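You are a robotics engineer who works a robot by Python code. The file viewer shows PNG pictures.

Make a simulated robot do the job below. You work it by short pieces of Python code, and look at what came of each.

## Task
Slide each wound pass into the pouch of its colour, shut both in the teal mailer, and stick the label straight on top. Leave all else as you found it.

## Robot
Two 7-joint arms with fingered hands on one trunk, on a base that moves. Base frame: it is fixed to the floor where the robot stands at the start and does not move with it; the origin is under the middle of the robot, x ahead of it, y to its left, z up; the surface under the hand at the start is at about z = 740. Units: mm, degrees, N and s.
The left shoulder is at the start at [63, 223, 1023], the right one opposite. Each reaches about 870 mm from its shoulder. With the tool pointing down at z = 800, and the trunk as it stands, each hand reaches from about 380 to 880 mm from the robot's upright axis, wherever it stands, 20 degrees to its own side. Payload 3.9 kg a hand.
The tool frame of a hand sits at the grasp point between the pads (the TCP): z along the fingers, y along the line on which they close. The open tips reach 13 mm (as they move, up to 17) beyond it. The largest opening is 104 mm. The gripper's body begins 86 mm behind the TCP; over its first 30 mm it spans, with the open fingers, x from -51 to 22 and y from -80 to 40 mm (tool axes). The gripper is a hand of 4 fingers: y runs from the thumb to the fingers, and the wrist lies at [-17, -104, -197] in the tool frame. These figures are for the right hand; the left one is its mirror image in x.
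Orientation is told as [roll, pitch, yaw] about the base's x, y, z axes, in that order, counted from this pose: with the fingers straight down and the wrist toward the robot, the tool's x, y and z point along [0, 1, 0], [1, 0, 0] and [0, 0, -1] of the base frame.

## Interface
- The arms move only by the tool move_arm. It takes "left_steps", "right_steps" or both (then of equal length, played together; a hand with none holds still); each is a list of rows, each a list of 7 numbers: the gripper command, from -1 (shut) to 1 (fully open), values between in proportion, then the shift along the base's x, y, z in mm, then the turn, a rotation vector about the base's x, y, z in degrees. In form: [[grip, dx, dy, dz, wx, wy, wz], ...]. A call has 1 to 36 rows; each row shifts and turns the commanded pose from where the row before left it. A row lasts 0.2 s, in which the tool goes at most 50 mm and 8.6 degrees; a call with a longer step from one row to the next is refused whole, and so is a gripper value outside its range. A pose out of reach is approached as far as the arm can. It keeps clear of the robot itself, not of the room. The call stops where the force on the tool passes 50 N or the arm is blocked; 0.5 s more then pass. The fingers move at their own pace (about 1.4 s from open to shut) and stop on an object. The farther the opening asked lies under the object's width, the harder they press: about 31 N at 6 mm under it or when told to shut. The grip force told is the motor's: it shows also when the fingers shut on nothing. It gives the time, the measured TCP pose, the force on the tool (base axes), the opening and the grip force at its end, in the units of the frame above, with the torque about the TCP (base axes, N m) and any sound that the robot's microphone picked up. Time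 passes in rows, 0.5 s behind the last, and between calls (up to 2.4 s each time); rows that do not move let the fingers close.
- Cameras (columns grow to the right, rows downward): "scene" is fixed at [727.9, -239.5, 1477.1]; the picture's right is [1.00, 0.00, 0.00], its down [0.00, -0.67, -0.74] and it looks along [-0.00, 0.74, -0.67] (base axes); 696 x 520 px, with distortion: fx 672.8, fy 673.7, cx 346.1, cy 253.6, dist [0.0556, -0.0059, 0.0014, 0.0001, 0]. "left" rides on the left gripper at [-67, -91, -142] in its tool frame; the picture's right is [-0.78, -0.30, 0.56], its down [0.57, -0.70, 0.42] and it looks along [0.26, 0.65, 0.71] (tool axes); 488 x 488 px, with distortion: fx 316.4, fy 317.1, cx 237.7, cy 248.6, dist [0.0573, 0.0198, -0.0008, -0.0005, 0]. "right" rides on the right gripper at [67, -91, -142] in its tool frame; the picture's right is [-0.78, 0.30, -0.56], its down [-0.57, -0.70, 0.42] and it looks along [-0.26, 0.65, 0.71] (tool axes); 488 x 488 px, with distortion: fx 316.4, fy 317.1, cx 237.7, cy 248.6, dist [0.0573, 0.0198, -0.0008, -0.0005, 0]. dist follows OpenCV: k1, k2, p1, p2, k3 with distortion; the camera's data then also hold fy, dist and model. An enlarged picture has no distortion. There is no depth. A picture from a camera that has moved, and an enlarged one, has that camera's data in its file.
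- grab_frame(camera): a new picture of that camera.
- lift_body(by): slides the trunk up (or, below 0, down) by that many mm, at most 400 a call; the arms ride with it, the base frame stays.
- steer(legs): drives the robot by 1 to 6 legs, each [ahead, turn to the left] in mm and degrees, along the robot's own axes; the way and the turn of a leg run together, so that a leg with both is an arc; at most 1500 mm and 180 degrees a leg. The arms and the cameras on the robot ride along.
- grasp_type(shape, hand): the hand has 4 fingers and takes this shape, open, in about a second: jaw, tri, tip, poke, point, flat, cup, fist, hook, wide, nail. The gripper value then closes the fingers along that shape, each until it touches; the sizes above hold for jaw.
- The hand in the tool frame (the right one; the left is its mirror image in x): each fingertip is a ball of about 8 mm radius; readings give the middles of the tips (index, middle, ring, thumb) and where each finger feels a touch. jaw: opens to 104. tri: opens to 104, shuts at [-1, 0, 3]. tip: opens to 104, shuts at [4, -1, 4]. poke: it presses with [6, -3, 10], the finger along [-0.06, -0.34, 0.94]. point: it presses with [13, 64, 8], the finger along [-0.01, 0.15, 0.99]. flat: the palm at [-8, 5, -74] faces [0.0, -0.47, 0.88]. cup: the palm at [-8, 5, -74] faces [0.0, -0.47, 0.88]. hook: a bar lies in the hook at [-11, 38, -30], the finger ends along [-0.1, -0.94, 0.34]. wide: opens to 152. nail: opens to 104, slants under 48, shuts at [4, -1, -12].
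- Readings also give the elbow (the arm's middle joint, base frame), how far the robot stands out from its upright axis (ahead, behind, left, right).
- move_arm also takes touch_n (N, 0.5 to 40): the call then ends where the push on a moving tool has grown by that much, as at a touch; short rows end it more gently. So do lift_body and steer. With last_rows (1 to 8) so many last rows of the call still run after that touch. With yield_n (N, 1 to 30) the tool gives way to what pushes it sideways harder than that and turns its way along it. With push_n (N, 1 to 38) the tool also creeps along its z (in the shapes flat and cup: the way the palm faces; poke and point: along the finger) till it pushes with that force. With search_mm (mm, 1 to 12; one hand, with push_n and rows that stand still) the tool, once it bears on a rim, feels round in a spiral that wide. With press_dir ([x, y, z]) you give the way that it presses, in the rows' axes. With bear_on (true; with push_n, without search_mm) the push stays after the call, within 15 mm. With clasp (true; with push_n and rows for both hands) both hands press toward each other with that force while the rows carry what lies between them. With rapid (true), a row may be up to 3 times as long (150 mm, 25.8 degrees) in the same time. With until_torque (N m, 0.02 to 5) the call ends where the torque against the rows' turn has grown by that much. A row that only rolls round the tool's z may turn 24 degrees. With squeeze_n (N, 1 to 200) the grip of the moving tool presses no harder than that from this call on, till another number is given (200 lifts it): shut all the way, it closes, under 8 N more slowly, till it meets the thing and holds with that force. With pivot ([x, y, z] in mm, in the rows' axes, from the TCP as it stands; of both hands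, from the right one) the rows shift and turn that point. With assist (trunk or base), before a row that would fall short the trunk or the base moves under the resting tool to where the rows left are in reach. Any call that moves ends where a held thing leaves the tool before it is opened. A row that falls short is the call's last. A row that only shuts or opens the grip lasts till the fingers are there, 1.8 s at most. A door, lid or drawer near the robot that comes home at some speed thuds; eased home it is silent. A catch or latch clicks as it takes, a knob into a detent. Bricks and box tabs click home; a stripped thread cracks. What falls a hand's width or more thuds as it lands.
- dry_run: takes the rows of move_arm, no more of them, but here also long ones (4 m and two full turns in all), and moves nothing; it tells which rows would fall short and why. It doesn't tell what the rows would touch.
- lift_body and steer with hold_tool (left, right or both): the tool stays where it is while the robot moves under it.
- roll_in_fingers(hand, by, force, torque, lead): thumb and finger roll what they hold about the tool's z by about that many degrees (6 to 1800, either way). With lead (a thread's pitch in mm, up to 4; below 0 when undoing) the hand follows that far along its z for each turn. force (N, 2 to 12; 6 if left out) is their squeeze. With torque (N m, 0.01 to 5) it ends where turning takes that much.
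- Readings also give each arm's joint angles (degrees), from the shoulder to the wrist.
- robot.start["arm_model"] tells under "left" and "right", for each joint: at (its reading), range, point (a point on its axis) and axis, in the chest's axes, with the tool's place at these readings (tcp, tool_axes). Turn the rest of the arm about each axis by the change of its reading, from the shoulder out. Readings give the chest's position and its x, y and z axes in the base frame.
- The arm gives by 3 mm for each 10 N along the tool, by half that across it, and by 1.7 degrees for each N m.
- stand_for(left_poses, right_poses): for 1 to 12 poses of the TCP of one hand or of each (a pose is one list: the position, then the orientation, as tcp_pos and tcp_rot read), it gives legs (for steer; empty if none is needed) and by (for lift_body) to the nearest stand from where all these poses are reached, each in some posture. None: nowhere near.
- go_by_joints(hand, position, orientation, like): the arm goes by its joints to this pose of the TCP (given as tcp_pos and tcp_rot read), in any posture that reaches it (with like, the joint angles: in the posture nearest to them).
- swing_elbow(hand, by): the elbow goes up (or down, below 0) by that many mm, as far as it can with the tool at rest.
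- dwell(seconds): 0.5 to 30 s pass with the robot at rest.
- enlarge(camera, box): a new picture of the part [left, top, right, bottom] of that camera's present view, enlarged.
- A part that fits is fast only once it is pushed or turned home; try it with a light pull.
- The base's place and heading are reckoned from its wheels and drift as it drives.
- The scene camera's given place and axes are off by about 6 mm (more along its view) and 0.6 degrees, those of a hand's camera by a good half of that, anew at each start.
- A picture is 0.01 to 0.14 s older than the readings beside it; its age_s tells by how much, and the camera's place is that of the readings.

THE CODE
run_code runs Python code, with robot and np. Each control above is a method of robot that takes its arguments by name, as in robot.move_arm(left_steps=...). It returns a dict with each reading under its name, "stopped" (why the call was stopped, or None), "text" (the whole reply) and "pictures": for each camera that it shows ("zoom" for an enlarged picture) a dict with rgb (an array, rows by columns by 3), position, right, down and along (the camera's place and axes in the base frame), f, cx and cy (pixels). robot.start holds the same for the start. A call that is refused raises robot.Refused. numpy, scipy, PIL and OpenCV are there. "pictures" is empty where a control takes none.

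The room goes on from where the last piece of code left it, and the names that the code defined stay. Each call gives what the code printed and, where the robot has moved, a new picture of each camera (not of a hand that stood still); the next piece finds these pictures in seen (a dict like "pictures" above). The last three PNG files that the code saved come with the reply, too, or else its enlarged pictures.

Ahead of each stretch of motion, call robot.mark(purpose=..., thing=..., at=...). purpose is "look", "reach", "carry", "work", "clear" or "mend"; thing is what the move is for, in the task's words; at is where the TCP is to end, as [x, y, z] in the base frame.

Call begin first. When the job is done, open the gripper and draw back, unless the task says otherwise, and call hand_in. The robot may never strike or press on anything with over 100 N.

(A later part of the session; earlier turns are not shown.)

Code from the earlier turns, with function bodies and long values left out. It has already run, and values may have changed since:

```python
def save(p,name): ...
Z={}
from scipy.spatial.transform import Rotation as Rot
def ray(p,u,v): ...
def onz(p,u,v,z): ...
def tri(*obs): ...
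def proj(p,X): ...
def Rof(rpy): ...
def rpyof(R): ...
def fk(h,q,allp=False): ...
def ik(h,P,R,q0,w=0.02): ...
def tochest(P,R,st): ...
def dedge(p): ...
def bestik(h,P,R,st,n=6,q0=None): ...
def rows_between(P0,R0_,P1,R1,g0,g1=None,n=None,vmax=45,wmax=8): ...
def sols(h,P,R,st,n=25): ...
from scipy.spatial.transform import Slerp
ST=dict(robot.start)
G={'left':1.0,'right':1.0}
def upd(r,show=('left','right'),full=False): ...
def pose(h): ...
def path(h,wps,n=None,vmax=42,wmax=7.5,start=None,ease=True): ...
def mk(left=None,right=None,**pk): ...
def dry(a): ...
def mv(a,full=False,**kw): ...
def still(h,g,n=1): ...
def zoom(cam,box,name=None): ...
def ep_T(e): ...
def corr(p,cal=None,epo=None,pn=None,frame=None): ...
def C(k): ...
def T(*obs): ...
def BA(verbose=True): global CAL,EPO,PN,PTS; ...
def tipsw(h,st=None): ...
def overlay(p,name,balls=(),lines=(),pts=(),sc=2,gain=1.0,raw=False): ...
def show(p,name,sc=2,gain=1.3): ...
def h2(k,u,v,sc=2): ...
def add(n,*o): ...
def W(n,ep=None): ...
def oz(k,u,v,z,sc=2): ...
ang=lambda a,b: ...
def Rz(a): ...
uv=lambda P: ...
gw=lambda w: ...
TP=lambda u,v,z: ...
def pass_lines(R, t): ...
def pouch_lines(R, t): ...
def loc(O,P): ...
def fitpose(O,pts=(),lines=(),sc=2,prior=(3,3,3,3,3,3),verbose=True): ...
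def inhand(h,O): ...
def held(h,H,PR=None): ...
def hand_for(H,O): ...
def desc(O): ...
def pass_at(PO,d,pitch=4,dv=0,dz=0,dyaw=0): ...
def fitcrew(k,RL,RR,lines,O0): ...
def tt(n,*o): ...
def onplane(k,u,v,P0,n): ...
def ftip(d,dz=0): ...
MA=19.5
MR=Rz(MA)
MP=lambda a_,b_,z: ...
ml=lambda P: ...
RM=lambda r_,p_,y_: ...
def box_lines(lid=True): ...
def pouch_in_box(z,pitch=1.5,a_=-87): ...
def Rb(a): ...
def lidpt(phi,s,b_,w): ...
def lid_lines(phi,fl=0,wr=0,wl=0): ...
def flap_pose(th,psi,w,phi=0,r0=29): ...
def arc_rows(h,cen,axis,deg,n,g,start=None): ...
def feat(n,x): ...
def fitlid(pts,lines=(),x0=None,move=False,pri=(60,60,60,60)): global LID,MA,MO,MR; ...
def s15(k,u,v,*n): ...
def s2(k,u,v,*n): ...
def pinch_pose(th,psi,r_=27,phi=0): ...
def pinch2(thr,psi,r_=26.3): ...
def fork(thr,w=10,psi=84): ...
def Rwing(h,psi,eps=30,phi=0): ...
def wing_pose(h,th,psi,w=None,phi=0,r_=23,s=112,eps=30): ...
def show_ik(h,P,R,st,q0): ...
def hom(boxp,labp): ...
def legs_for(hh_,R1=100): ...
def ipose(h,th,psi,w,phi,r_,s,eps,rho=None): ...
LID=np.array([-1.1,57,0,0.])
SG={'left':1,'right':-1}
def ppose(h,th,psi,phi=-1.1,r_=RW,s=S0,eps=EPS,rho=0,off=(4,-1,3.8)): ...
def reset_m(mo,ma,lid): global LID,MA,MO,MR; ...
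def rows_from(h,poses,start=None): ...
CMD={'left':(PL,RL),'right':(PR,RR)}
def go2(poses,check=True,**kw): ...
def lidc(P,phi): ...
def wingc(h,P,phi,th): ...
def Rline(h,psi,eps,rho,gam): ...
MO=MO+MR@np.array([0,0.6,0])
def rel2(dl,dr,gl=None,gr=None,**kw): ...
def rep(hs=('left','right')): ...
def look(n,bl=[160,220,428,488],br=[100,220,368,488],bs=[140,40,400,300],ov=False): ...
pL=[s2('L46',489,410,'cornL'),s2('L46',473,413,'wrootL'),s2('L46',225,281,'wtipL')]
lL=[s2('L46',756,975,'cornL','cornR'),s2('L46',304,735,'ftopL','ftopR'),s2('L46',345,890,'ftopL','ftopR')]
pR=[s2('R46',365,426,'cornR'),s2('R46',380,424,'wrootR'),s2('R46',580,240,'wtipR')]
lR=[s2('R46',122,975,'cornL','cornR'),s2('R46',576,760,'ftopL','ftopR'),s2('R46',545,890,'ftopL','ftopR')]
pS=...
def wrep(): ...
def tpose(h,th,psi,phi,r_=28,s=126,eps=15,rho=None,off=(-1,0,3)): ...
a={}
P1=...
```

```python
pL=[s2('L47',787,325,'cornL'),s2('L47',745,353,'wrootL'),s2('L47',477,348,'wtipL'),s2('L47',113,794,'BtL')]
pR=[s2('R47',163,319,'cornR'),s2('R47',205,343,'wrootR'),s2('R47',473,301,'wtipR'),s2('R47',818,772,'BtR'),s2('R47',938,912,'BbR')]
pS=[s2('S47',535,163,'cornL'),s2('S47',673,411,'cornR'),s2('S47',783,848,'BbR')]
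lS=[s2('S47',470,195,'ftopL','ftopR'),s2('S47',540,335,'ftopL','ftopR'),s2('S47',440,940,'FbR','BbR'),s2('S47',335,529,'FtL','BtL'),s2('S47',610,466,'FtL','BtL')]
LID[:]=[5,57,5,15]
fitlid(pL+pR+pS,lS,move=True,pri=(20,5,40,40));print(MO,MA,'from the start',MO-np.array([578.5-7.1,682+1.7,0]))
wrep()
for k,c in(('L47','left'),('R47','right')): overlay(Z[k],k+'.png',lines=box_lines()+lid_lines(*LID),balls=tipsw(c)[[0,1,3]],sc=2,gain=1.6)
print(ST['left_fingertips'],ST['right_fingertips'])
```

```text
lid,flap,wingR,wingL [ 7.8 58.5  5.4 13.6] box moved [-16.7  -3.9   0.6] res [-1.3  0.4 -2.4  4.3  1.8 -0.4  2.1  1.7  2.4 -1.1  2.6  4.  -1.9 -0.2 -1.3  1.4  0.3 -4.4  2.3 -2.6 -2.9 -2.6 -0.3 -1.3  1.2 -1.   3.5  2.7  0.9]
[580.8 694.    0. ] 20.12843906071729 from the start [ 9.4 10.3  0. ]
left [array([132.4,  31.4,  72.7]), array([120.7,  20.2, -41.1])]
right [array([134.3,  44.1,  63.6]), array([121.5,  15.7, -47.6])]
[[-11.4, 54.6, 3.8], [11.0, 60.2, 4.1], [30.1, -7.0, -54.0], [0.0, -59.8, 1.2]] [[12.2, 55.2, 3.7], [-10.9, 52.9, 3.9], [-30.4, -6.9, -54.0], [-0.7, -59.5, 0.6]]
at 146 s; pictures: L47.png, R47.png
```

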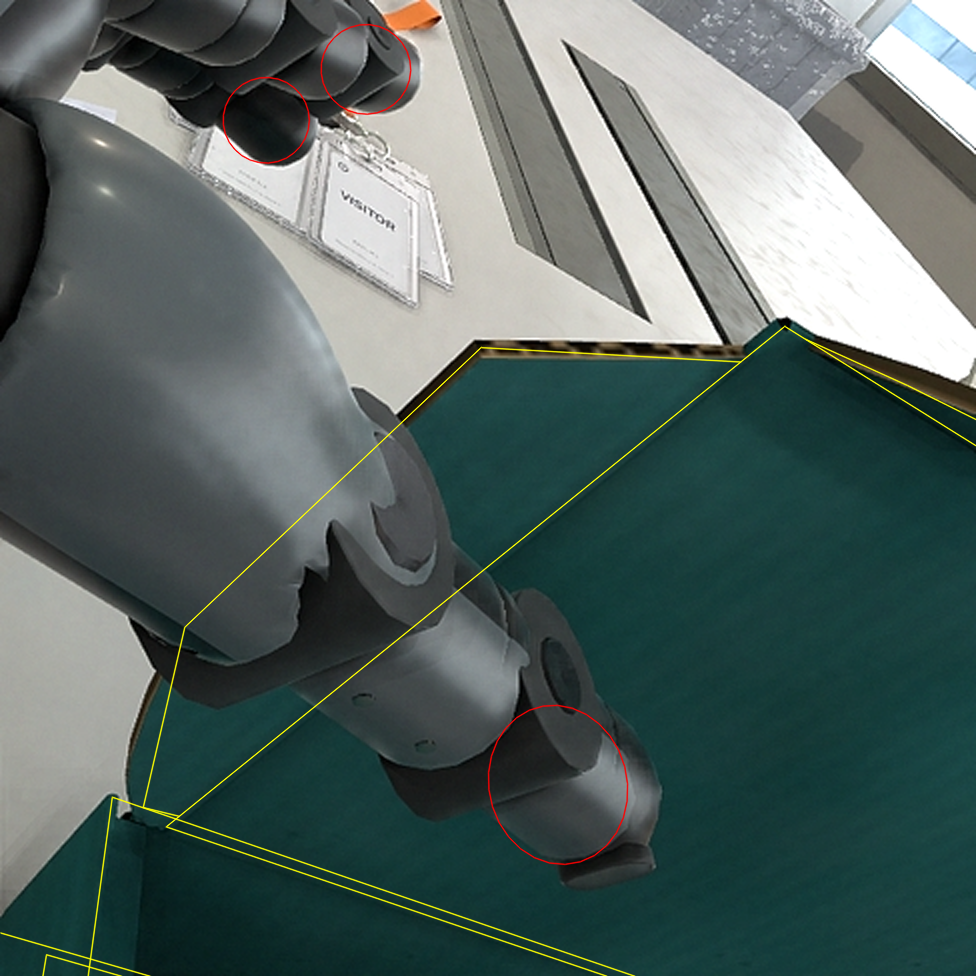

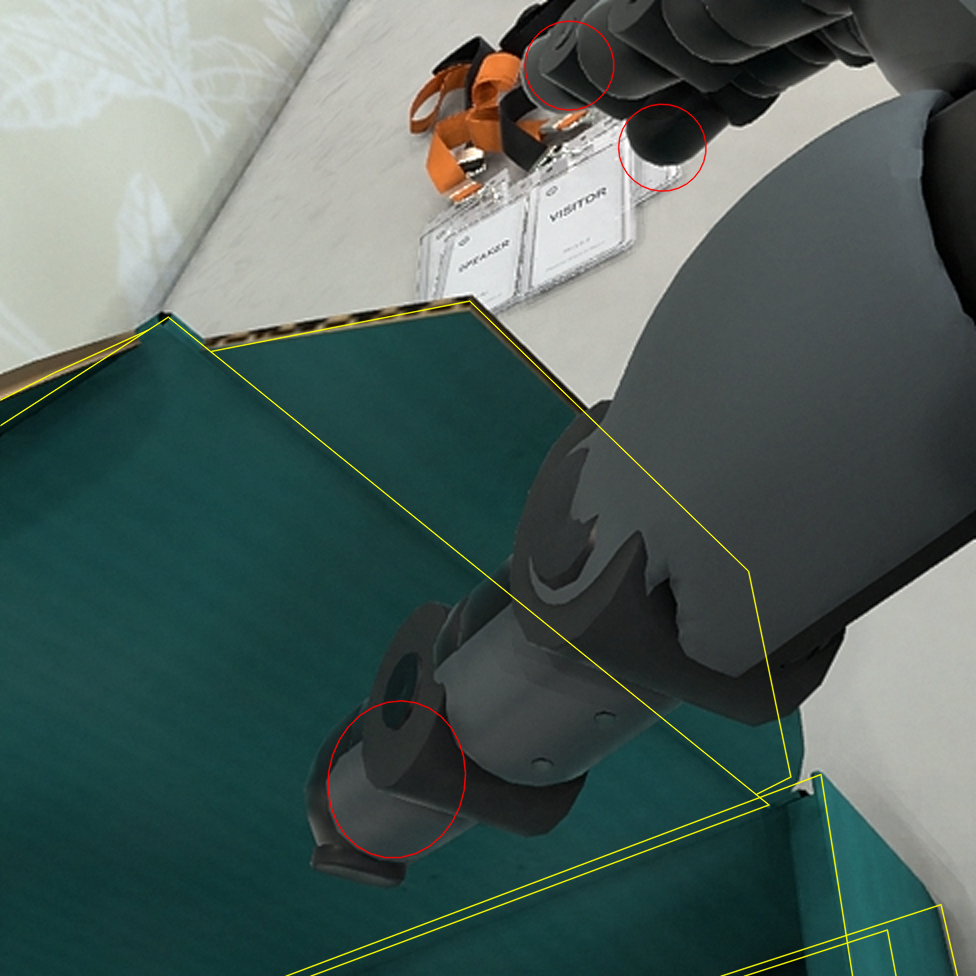

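```python
TH={'left':15,'right':8}
tg={h:tpose(h,TH[h],24,7.8,r_=27,s=125) for h in SG}
a={h+'_steps':rows_between(*pose(h),*tg[h],gw(70),gw(16),n=4)+[[-1,0,0,0,0,0,0]] for h in SG}
print(np.round(a['left_steps'],1),np.round(a['right_steps'],1))
robot.mark(purpose='reach',thing='side wings of the teal mailer',at=tg['right'][0].round().tolist())
mv(a,squeeze_n=25);rep()
for h in SG: print(h,[wingc(h,x,LID[0],TH[h]).round(1) for x in tipsw(h)[[0,1,3]]])
```

```text
[[ 0.1 -4.  -2.8  0.6 -0.3  0.   0.5]
 [-0.2 -4.  -2.8  0.6 -0.3  0.   0.5]
 [-0.4 -4.  -2.8  0.6 -0.3  0.   0.5]
 [-0.7 -4.  -2.8  0.6 -0.3  0.   0.5]
 [-1.   0.   0.   0.   0.   0.   0. ]] [[ 0.1 -3.1  0.4  0.6  0.2  0.2 -0.2]
 [-0.2 -3.1  0.4  0.6  0.2  0.2 -0.2]
 [-0.4 -3.1  0.4  0.6  0.2  0.2 -0.2]
 [-0.7 -3.1  0.4  0.6  0.2  0.2 -0.2]
 [-1.   0.   0.   0.   0.   0.   0. ]]
t 149.1 stopped: None
   left_tcp_pos: [510.7, 805.8, 914.3]
   left_tcp_rot: [-78.0, -7.3, 44.3]
   left_force: [1.6, -1.0, -0.2]
   left_wrist_torque: [0.04, -0.05, -0.02]
   left_width: 0.0
   left_grip_force: 24.8
   left_fingertips: [[-6.8, 3.8, 3.7], [11.2, 4.4, 4.5], [29.9, -7.1, -55.6], [-0.1, -10.3, 3.3]]
   left_touch: [[-7.2, -2.2, 3.1], [11.0, -0.6, 2.7], -, [0.6, -5.4, 2.4]]
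   left_joint angles: [1.2, 58.3, -20.2, 109.0, 33.7, 0.0, 97.2]
   left_elbow: [-48.2, 835.4, 950.1]
   right_tcp_pos: [603.6, 563.2, 915.1]
   right_tcp_rot: [78.5, -7.1, -3.7]
   right_force: [-0.1, 2.3, 0.1]
   right_wrist_torque: [-0.04, -0.03, 0.03]
   right_width: 1.6
   right_grip_force: 24.9
   right_fingertips: [[7.1, 6.5, 3.1], [-11.1, 8.6, 4.3], [-29.8, -6.8, -55.7], [-0.2, -6.7, 1.9]]
   right_touch: [[6.9, 1.5, 1.6], [-12.0, 2.8, 2.9], -, [-0.5, -2.4, 3.7]]
   right_joint angles: [17.6, 34.0, -40.6, 101.9, -32.1, -18.0, 146.9]
   right_elbow: [303.3, 87.2, 881.4]
   left joints allow a turn about the tool's z of: [350.0, -180.0]
   right joints allow a turn about the tool's z of: [140.0, -360.0]
   robot x, y, heading: [12.6, 364.1, 19.9]
   chest position: [10.0, 363.4, 1112.9]
left TCP [-27.3 129.1 914.3] F [ 1.2 -1.5 -0.2] tips [array([-22.5, 125.7, 920.6]), array([-35.2, 121.9, 912.4])] elbow [-542.  349.  950.]
right TCP [ -23.6 -130.7  915.1] F [0.7 2.2 0.1] tips [array([ -16.6, -128.9,  922.2]), array([ -28.9, -126.4,  913.7])] elbow [-469. -474.  881.]
left [array([132.4,  25. ,   2.2]), array([114.8,  29. ,   2.3]), array([126. ,  24.9, -12. ])]
right [array([133.2,  27.4,   5.6]), array([115.3,  31.3,   6.7]), array([126.4,  26.7,  -7.9])]
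at 149 s; pictures: scene, right, left
```

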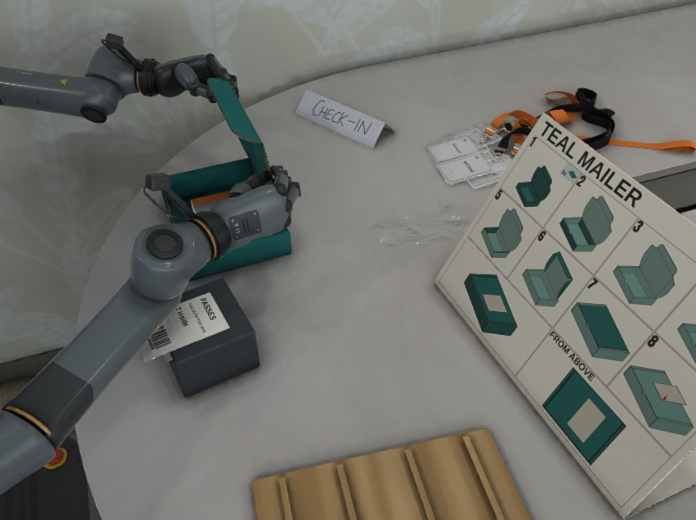

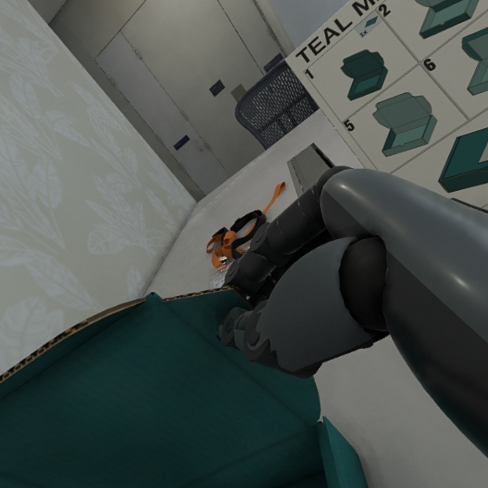

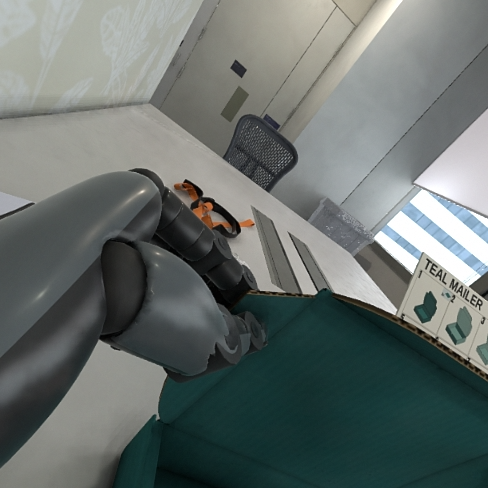

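```python
def pmid(h):
    t_=np.array(ST[h+'_fingertips']);return (t_[3]+t_[:2].mean(0))/2
PHI=7.8;ps={};RR_={}
for h in SG:
    CMD[h]=pose(h);m=pmid(h);P,R=CMD[h];X=P+R@m;s_,b_,w_=lidc(X,PHI);u=SG[h]*b_-101
    r_=np.hypot(u,w_);th0=np.degrees(np.arctan2(w_,u));RR_[h]=r_;print(h,s_,r_,th0)
    ps[h]=[]
    for psi,f_,ex in[(28,.04,0),(35,.15,0),(42,.28,0.3),(49,.42,0.6),(56,.57,1),(62,.73,1.6),(64,.88,2.4),(64,1,3.2)]:
        th=np.radians(th0+(64-th0)*f_);R=Rwing(h,psi,15,PHI)
        ps[h].append((lidpt(PHI,s_-0.8,SG[h]*(101+r_*np.cos(th)-ex),r_*np.sin(th))-R@m,R,-1))
robot.mark(purpose='work',thing='side wings of the teal mailer',at=ps['right'][-1][0].round().tolist())
r=go2(ps)
```

```text
left 124.82456727429553 26.375040722986775 25.576683432033082
right 125.32909736578681 28.03635170243779 9.692457957420125
DRY [8, 8] every row is in reach
left fingertips at the last pose, as now bent (base frame): [[507.0, 788.0, 919.0], [505.0, 791.0, 901.0], [442.0, 787.0, 890.0], [504.0, 776.0, 911.0]]
right fingertips at the last pose, as now bent (base frame): [[585.0, 574.0, 919.0], [586.0, 571.0, 901.0], [532.0, 536.0, 890.0], [574.0, 581.0, 911.0]]
t 151.9 stopped: None
   left_tcp_pos: [501.1, 790.9, 912.7]
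   left_tcp_rot: [-82.4, -3.6, 84.5]
   left_force: [-1.9, 8.4, 2.4]
   left_wrist_torque: [0.1, 0.01, 0.05]
   left_width: 0.0
   left_grip_force: 25.0
   left_fingertips: [[-6.8, 3.8, 3.7], [11.2, 4.4, 4.5], [29.6, -4.7, -63.5], [0.2, -9.7, 1.4]]
   left_touch: [[-7.0, -2.1, 2.9], [11.1, -1.3, 3.0], -, [0.2, -4.8, 3.0]]
   left_joint angles: [-8.1, 11.6, -13.2, 111.4, -52.2, -30.3, 142.7]
   left_elbow: [-30.0, 637.8, 828.7]
   right_tcp_pos: [578.2, 570.8, 912.6]
   right_tcp_rot: [82.0, -3.3, -44.9]
   right_force: [2.2, -7.4, 3.0]
   right_wrist_torque: [-0.03, -0.04, -0.12]
   right_width: 1.0
   right_grip_force: 24.8
   right_fingertips: [[7.2, 7.5, 3.7], [-10.4, 7.3, 3.9], [-30.3, -4.6, -64.3], [0.1, -5.6, 2.0]]
   right_touch: [[6.8, 3.4, 3.0], [-11.6, 3.9, 2.9], -, [-0.4, -0.5, 2.2]]
   right_joint angles: [9.7, 2.5, -42.4, 94.5, -70.9, -59.8, 158.9]
   right_elbow: [212.6, 208.1, 827.9]
   left joints allow a turn about the tool's z of: [10.0, -120.0]
   right joints allow a turn about the tool's z of: [20.0, -270.0]
   robot x, y, heading: [12.6, 364.1, 19.9]
   chest position: [8.6, 362.3, 1111.4]
left err [1.  4.8 1.3] F [1.1 8.5 2.4] tips [array([-35.9, 119.5, 919.2]), array([-44.4, 109.1, 911.7])] elbow [-593.  157.  829.]
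right err [-0.1 -4.   1.2] F [-0.5 -7.7  3. ] tips [array([ -37.6, -119.3,  919.6]), array([ -45.4, -108.9,  912.1])] elbow [-513. -330.  828.]
at 152 s; pictures: scene, right, left
```

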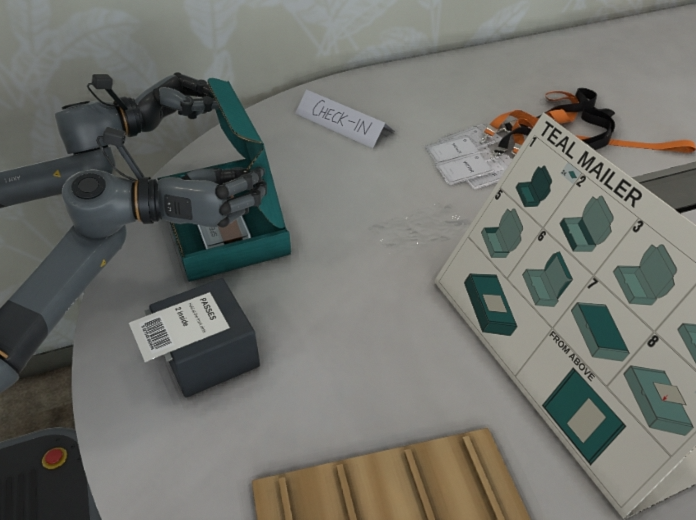

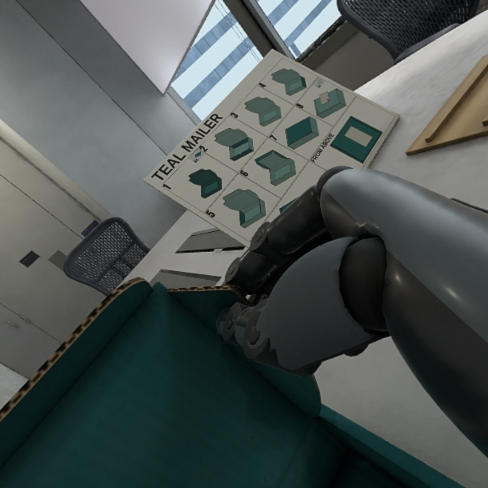

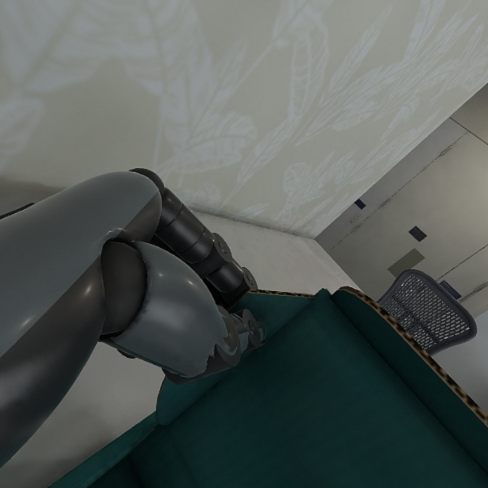

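```python
look(48,bl=[130,220,398,488],br=[90,220,358,488])
```

```text
at 152 s; pictures: L48.png, R48.png, S48.png
```

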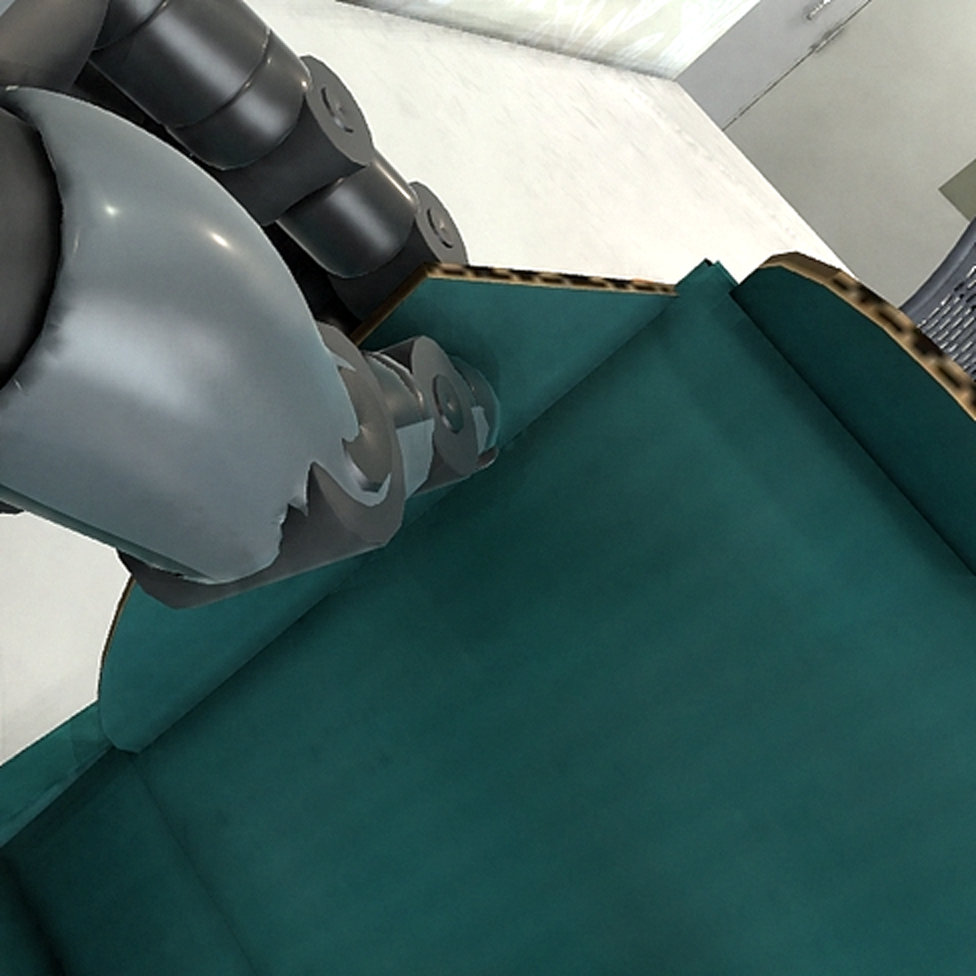

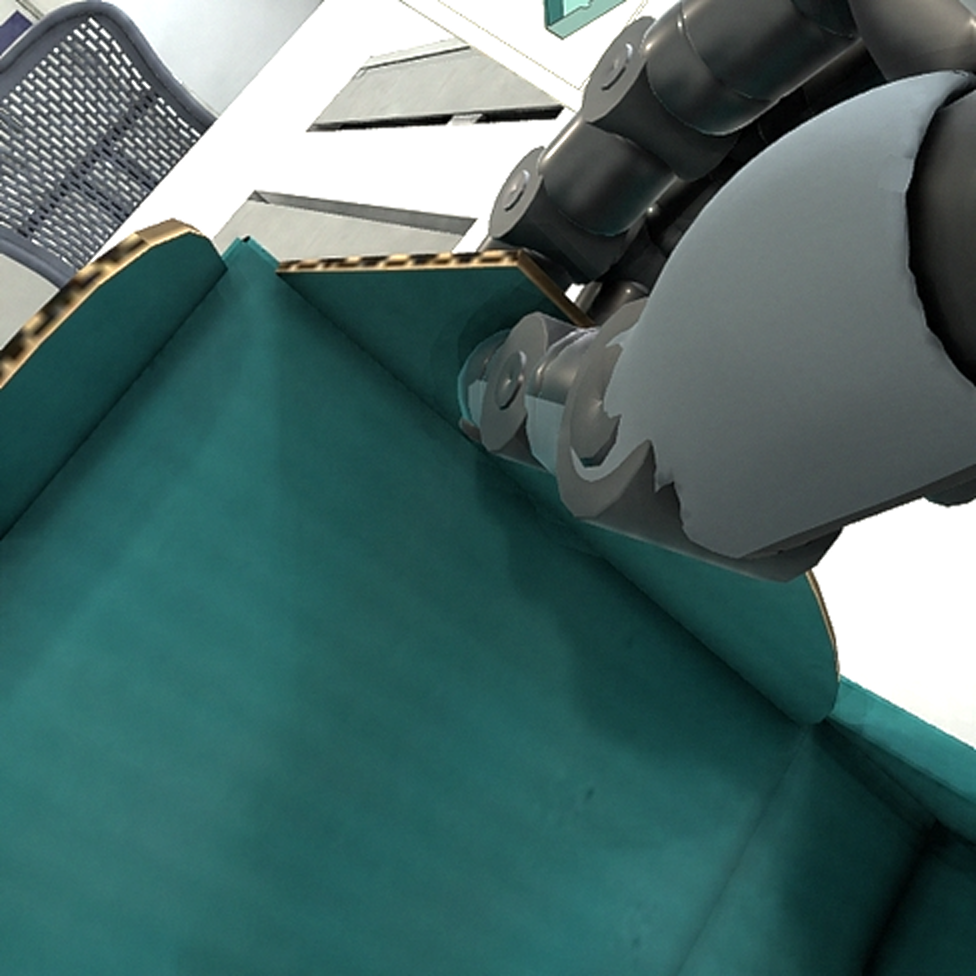

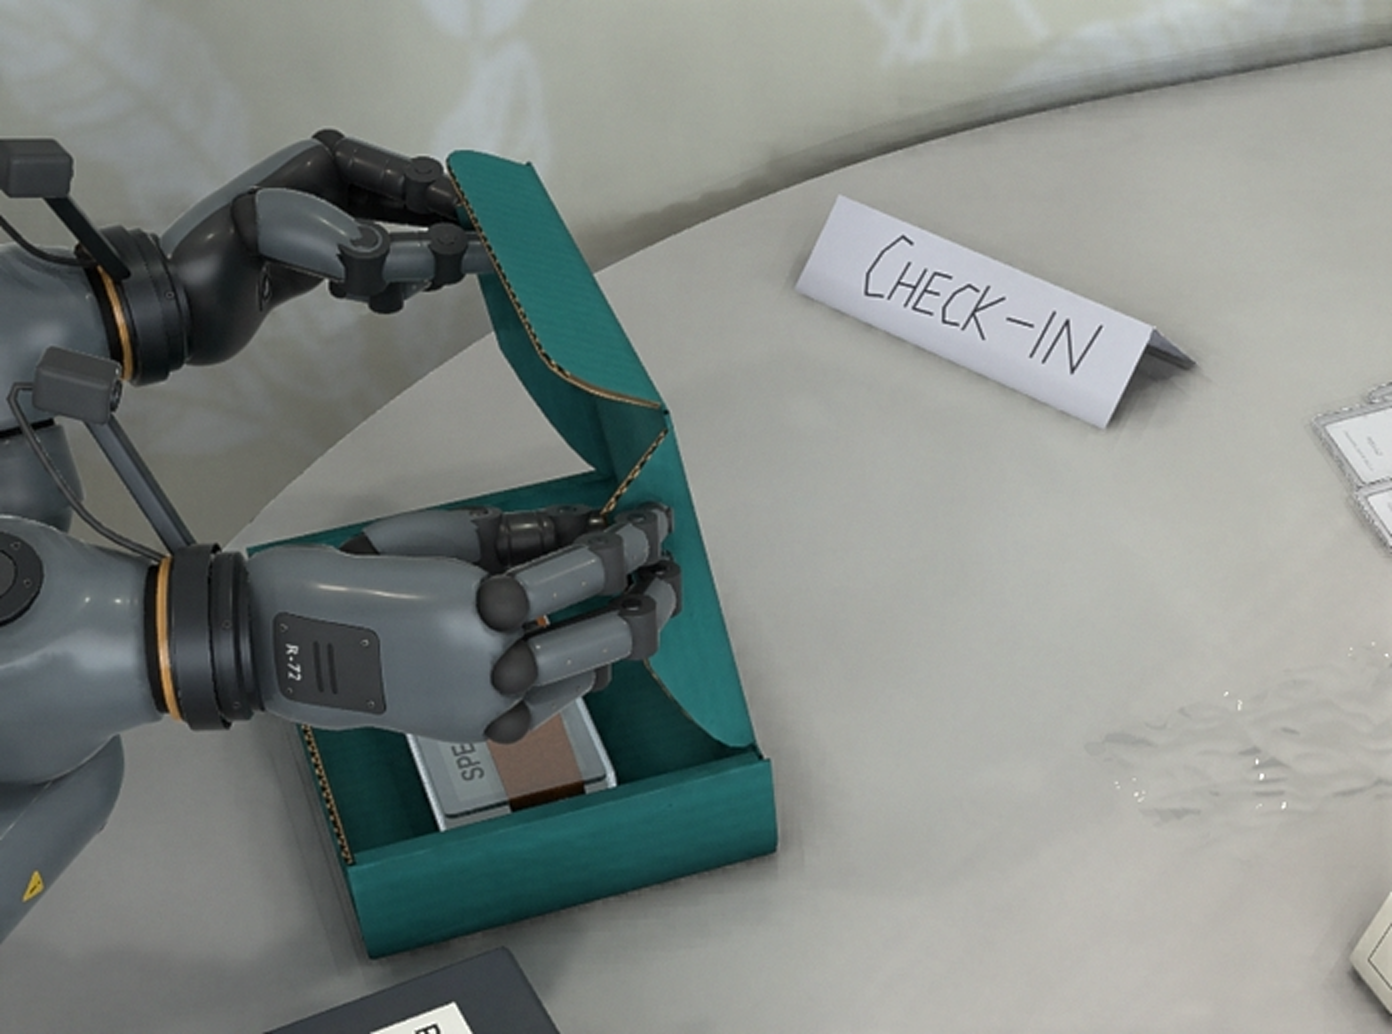

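```python
pL=[s2('L48',712,263,'cornL'),s2('L48',677,290,'wrootL'),s2('L48',428,270,'wtipL')]
pR=[s2('R48',245,239,'cornR'),s2('R48',277,268,'wrootR'),s2('R48',520,257,'wtipR')]
pS=[s2('S48',530,164,'cornL'),s2('S48',667,412,'cornR'),s2('S48',777,851,'BbR'),s2('S48',771,760,'BtR'),s2('S48',348,867,'FtR'),s2('S48',370,958,'FbR'),s2('S48',247,549,'FtL'),s2('S48',603,518,'wtipR')]
lS=[s2('S48',470,207,'ftopL','ftopR'),s2('S48',535,337,'ftopL','ftopR'),s2('S48',590,471,'FtL','BtL')]
LID[:]=[8,58,60,60]
fitlid(pL+pR+pS,lS,move=True,pri=(20,5,40,40));print(MO,MA)
for h,th in(('left',LID[3]),('right',LID[2])): print(h,[wingc(h,x,LID[0],th).round(1) for x in tipsw(h)[[0,1,3]]])
```

```text
lid,flap,wingR,wingL [ 7.1 59.2 60.  50.9] box moved [-3.5 -2.5  0.9] res [ 1.   4.8 -1.7  8.2 -0.4  0.1  0.7  0.5  3.7  2.4 -2.2 -0.2  0.7 -1.7 -0.5 -2.2  0.3 -1.3 -1.5 -2.1 -0.9 -0.2 -0.2 -0.4  0.3 -1.   2.3 -4.1  0.2
 -0.1  0.4]
[577.3 691.5   0. ] 20.981834366787798
left [array([131.9,  23. ,   7.1]), array([114.2,  26.7,   7.1]), array([125.5,  24. ,  -6.9])]
right [array([133. ,  24.4,   5.2]), array([115.9,  28.6,   4.7]), array([126.4,  26.5,  -8.2])]
at 152 s; pictures: none, as the robot has not moved
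```

```python
PHI=7.1;ps={}
for h,th0 in(('left',51),('right',60)):
    CMD[h]=pose(h);m=pmid(h);P,R=CMD[h];X0=P+R@m;r_=25.5
    pt=lambda th,ex:lidpt(PHI,125,SG[h]*(101+r_*np.cos(np.radians(th))-ex),r_*np.sin(np.radians(th)))
    ps[h]=[]
    for f_ in(.1,.3,.5,.7,.9,1):
        R2=Rot.from_rotvec([0,0,-SG[h]*3*f_],degrees=True).as_matrix()@R
        ps[h].append((X0+pt(th0+(103-th0)*f_,4*f_)-pt(th0,0)-R2@m,R2,-1))
    print(h,MR.T@(ps[h][-1][0]-P))
robot.mark(purpose='work',thing='side wings of the teal mailer',at=ps['right'][-1][0].round().tolist())
r=go2(ps,squeeze_n=16)
```

```text
left [ -4.8 -25.7  -0.6]
right [-2.7 22.3 -0.3]
DRY [6, 6] every row is in reach
left fingertips at the last pose, as now bent (base frame): [[512.0, 762.0, 918.0], [510.0, 765.0, 900.0], [440.0, 767.0, 890.0], [508.0, 750.0, 911.0]]
right fingertips at the last pose, as now bent (base frame): [[575.0, 594.0, 918.0], [575.0, 590.0, 901.0], [520.0, 546.0, 891.0], [564.0, 600.0, 911.0]]
t 153.6 stopped: None
   left_tcp_pos: [500.3, 772.9, 910.7]
   left_tcp_rot: [-82.1, -3.5, 83.3]
   left_force: [-10.0, 22.4, 4.7]
   left_wrist_torque: [0.01, -0.05, 0.57]
   left_width: 0.0
   left_grip_force: 15.7
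   left_fingertips: [[-7.3, 7.7, 4.3], [10.1, 6.8, 5.1], [29.9, -4.3, -65.0], [-1.1, -9.5, 2.1]]
   left_touch: [[-7.9, 3.5, 6.7], [6.8, 2.6, 12.1], -, [-1.1, -7.6, -6.4]]
   left_joint angles: [-8.9, 11.7, -15.3, 112.3, -53.4, -30.9, 143.4]
   left_elbow: [-35.8, 636.9, 828.9]
   right_tcp_pos: [572.1, 583.6, 911.7]
   right_tcp_rot: [81.6, -3.6, -43.6]
   right_force: [7.0, -21.2, 5.2]
   right_wrist_torque: [0.0, -0.07, -0.68]
   right_width: 1.0
   right_grip_force: 15.9
   right_fingertips: [[7.8, 11.9, 5.0], [-10.9, 10.8, 3.4], [-30.3, -4.6, -64.3], [1.3, -7.1, 3.5]]
   right_touch: [[9.0, 8.3, 7.9], [-6.9, 9.2, 12.8], -, [0.9, -4.0, -4.5]]
   right_joint angles: [10.1, 1.8, -43.3, 93.6, -71.1, -59.4, 158.7]
   right_elbow: [213.6, 215.6, 830.5]
   left joints allow a turn about the tool's z of: [10.0, -100.0]
   right joints allow a turn about the tool's z of: [20.0, -260.0]
   robot x, y, heading: [12.6, 364.1, 19.9]
   chest position: [8.4, 361.8, 1113.1]
left err [-2.4  9.2 -1.4] F [-1.3 24.5  4.7] tips [array([-34.7, 107.5, 917.8]), array([-45.2,  94.1, 910.9])] elbow [-592.  169.  829.]
right err [ 1.6 -8.2 -0.6] F [ -1.1 -22.3   5.2] tips [array([ -33.1, -106.6,  919.4]), array([-43.3, -90.9, 912. ])] elbow [-510. -314.  830.]
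at 154 s; pictures: scene, right, left
```

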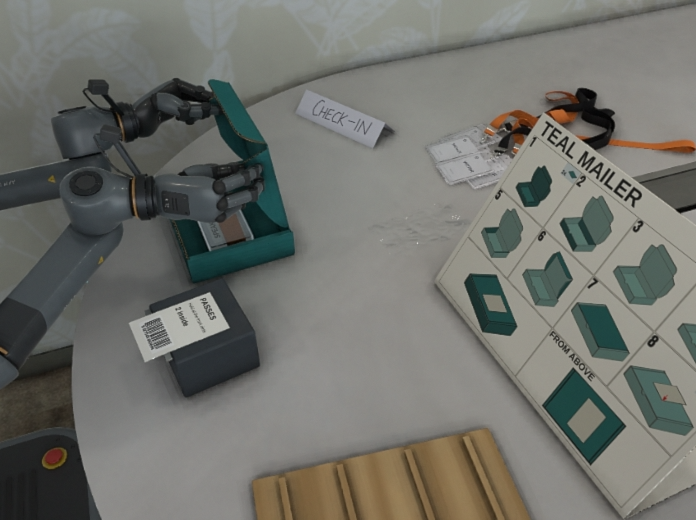

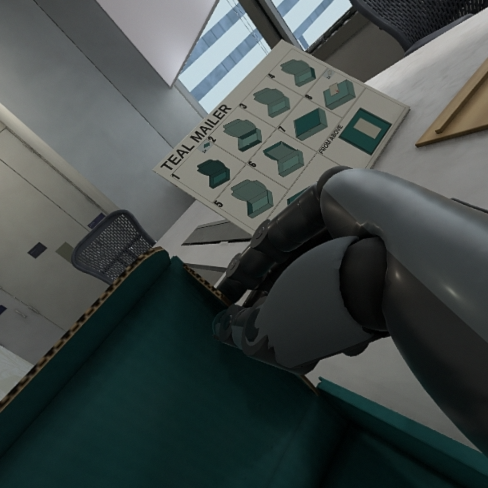

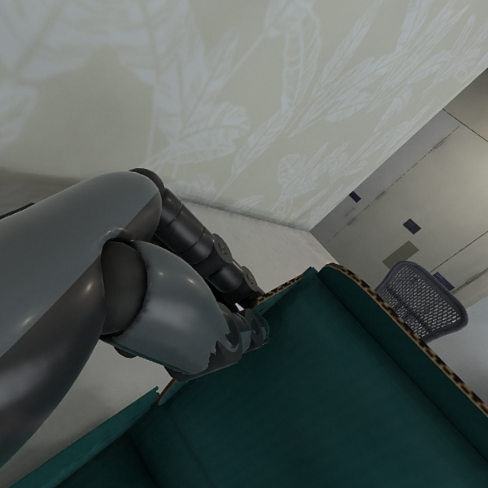

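```python
look(49,bl=[130,220,398,488],br=[90,220,358,488])
```

```text
at 154 s; pictures: L49.png, R49.png, S49.png
```

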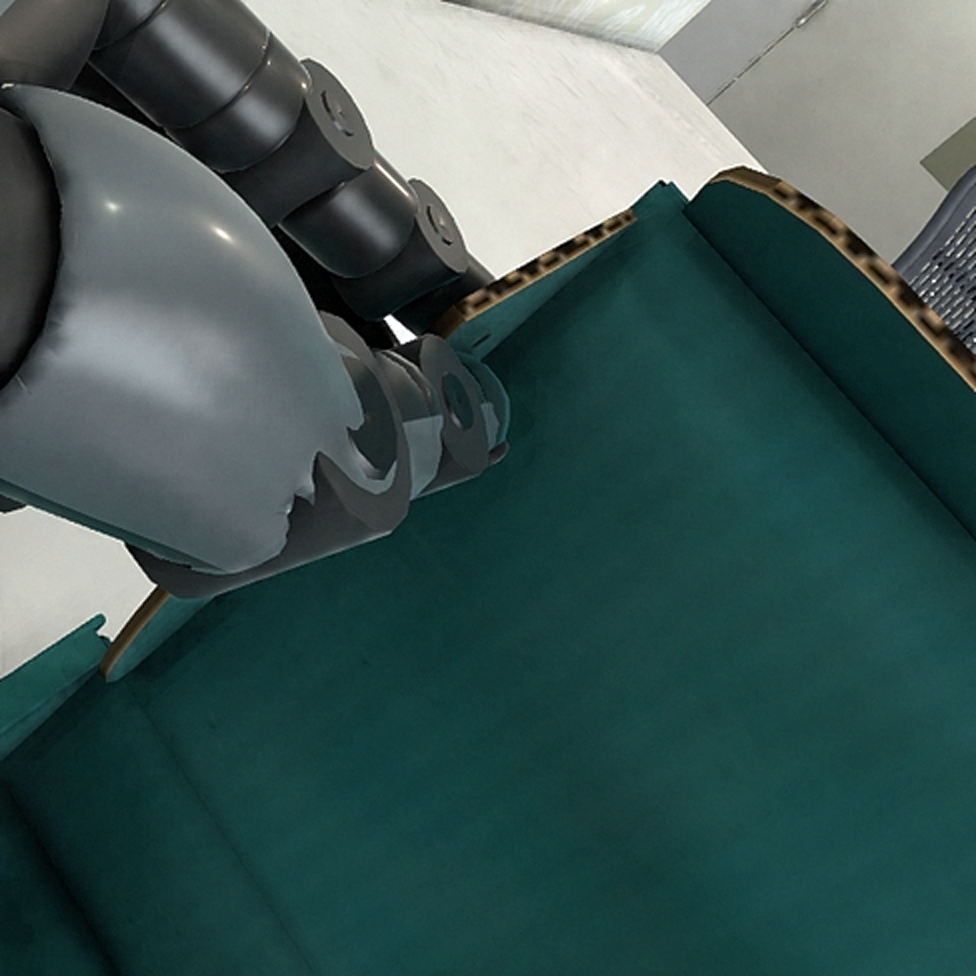

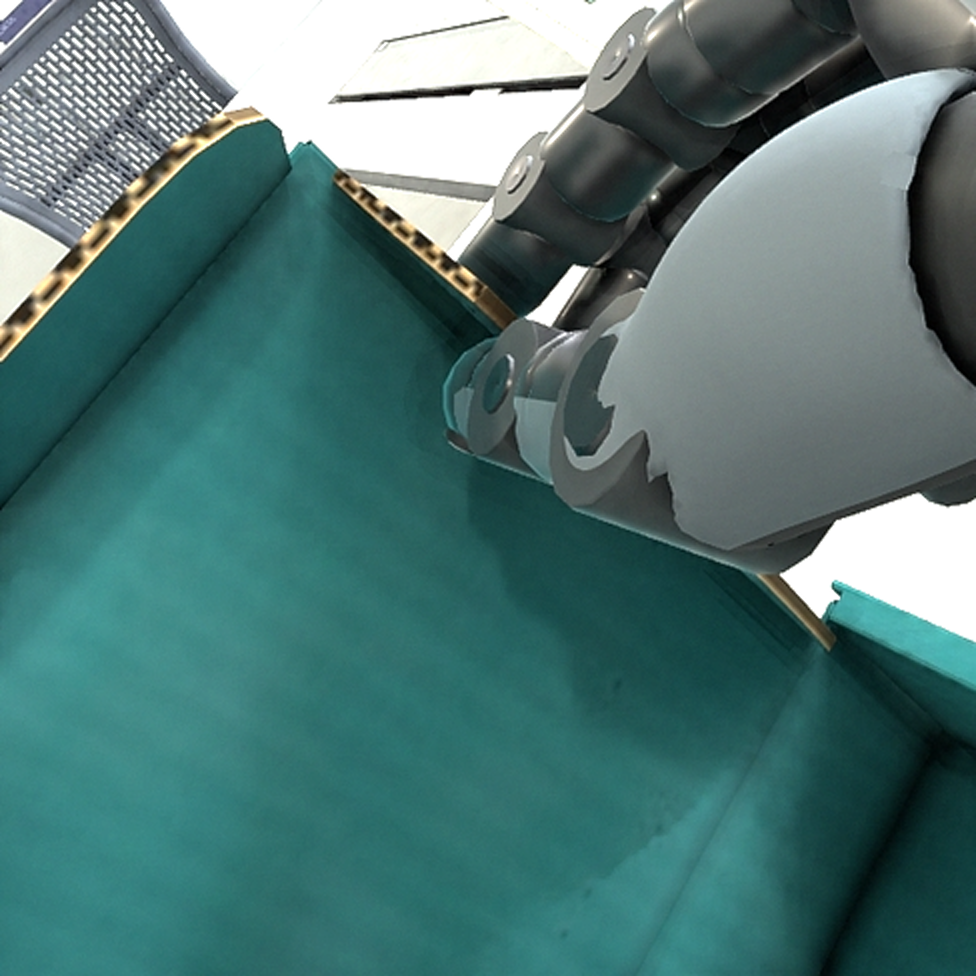

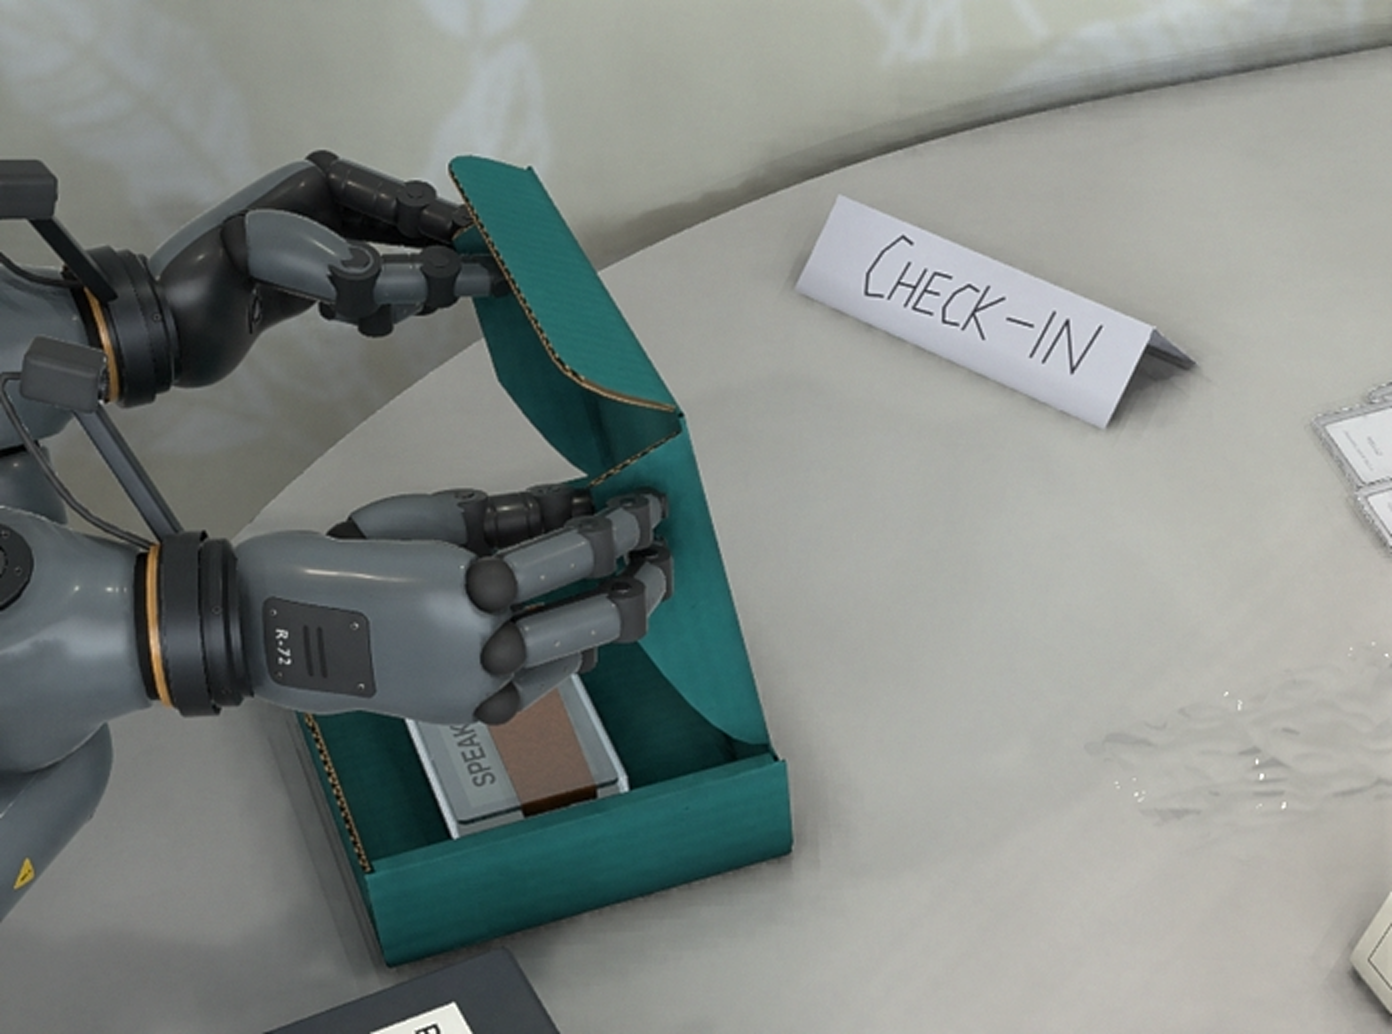

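```python
pL=[s2('L49',664,183,'cornL'),s2('L49',634,215,'wrootL'),s2('L49',458,310,'wtipL'),s2('L49',101,616,'BtL')]
pR=[s2('R49',306,143,'cornR'),s2('R49',338,176,'wrootR'),s2('R49',478,291,'wtipR'),s2('R49',838,582,'BtR')]
pS=[s2('S49',531,168,'cornL'),s2('S49',681,413,'cornR'),s2('S49',792,852,'BbR'),s2('S49',786,761,'BtR'),s2('S49',367,877,'FtR'),s2('S49',388,967,'FbR'),s2('S49',592,484,'wtipR'),s2('S49',453,240,'wtipL')]
lS=[s2('S49',472,212,'ftopL','ftopR'),s2('S49',545,340,'ftopL','ftopR')]
LID[:]=[7,58,95,80]
fitlid(pL+pR+pS,lS,move=True,pri=(20,5,40,40));print(MO,MA)
for h,th in(('left',LID[3]),('right',LID[2])): print(h,[wingc(h,x,LID[0],th).round(1) for x in tipsw(h)[[0,1,3]]])
```

```text
lid,flap,wingR,wingL [ 7.3 63.5 99.4 83.7] box moved [ 4.2 -0.7  1.2] res [ 0.7  5.  -2.9  5.5 -1.3  1.2 -0.9  5.1  0.3  0.9  1.5  0.9  0.4 -0.  -0.8  0.9  2.5 -2.6  0.7 -2.4  0.5 -2.1 -1.1 -2.9 -1.2 -2.7 -0.3 -2.4  1.4
 -2.3  4.1 -4.9  0.9 -0.5]
[581.5 690.9   0. ] 22.14970679880053
left [array([131.3,  20.3,   7.2]), array([114.2,  23.9,   7.8]), array([125.8,  30.4,  -7.2])]
right [array([133.3,  21.2,   6.3]), array([115.6,  27. ,   9.1]), array([127.2,  34.3,  -7.7])]
at 154 s; pictures: none, as the robot has not moved
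```

```python
r=rel2([[0,0,0]]*3,[[0,0,0]]*3,gl=[gw(9)]*3,gr=[gw(12)]*3,squeeze_n=30)
look(50,bl=[130,220,398,488],br=[90,220,358,488])
```

```text
t 155.2 stopped: None
   left_tcp_pos: [507.1, 761.7, 910.9]
   left_tcp_rot: [-82.2, -3.5, 81.1]
   left_force: [0.5, 1.1, -0.2]
   left_mean force: [-2.54, 5.96, 0.97]
   left_wrist_torque: [0.02, -0.01, 0.0]
   left_width: 10.1
   left_grip_force: 0.1
   left_fingertips: [[-8.7, 12.7, 4.2], [11.3, 11.9, 4.5], [29.7, -6.3, -54.0], [-0.2, -14.4, 2.3]]
   left_joint angles: [-8.4, 12.1, -16.4, 112.1, -52.3, -30.1, 142.8]
   left_elbow: [-31.2, 641.5, 825.5]
   right_tcp_pos: [568.0, 595.0, 911.0]
   right_tcp_rot: [81.7, -3.6, -41.3]
   right_force: [-0.3, 0.6, -0.2]
   right_mean force: [1.89, -5.63, 1.0]
   right_wrist_torque: [-0.03, 0.02, -0.02]
   right_width: 12.7
   right_grip_force: 0.0
   right_fingertips: [[7.2, 14.1, 3.4], [-11.1, 14.3, 4.3], [-30.2, -7.4, -55.1], [-0.1, -15.0, 3.1]]
   right_joint angles: [10.6, 1.8, -43.9, 93.3, -70.4, -57.8, 158.5]
   right_elbow: [215.2, 217.5, 830.0]
   left joints allow a turn about the tool's z of: [10.0, -100.0]
   right joints allow a turn about the tool's z of: [20.0, -260.0]
   robot x, y, heading: [12.6, 364.1, 19.9]
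   chest position: [10.1, 363.7, 1113.5]
left TCP [-42.2  93.7 910.9] F [ 0.9  0.8 -0.2] tips [array([-31.3, 101.3, 919.7]), array([-47.6,  80.2, 909.9])] elbow [-586.  185.  826.]
right TCP [-48.7 -83.7 911. ] F [-0.1  0.7 -0.2] tips [array([-38.6, -94. , 918.5]), array([-52.6, -69. , 909.5])] elbow [-518. -300.  830.]
at 155 s; pictures: scene, right, left, L50.png, R50.png, S50.png
```

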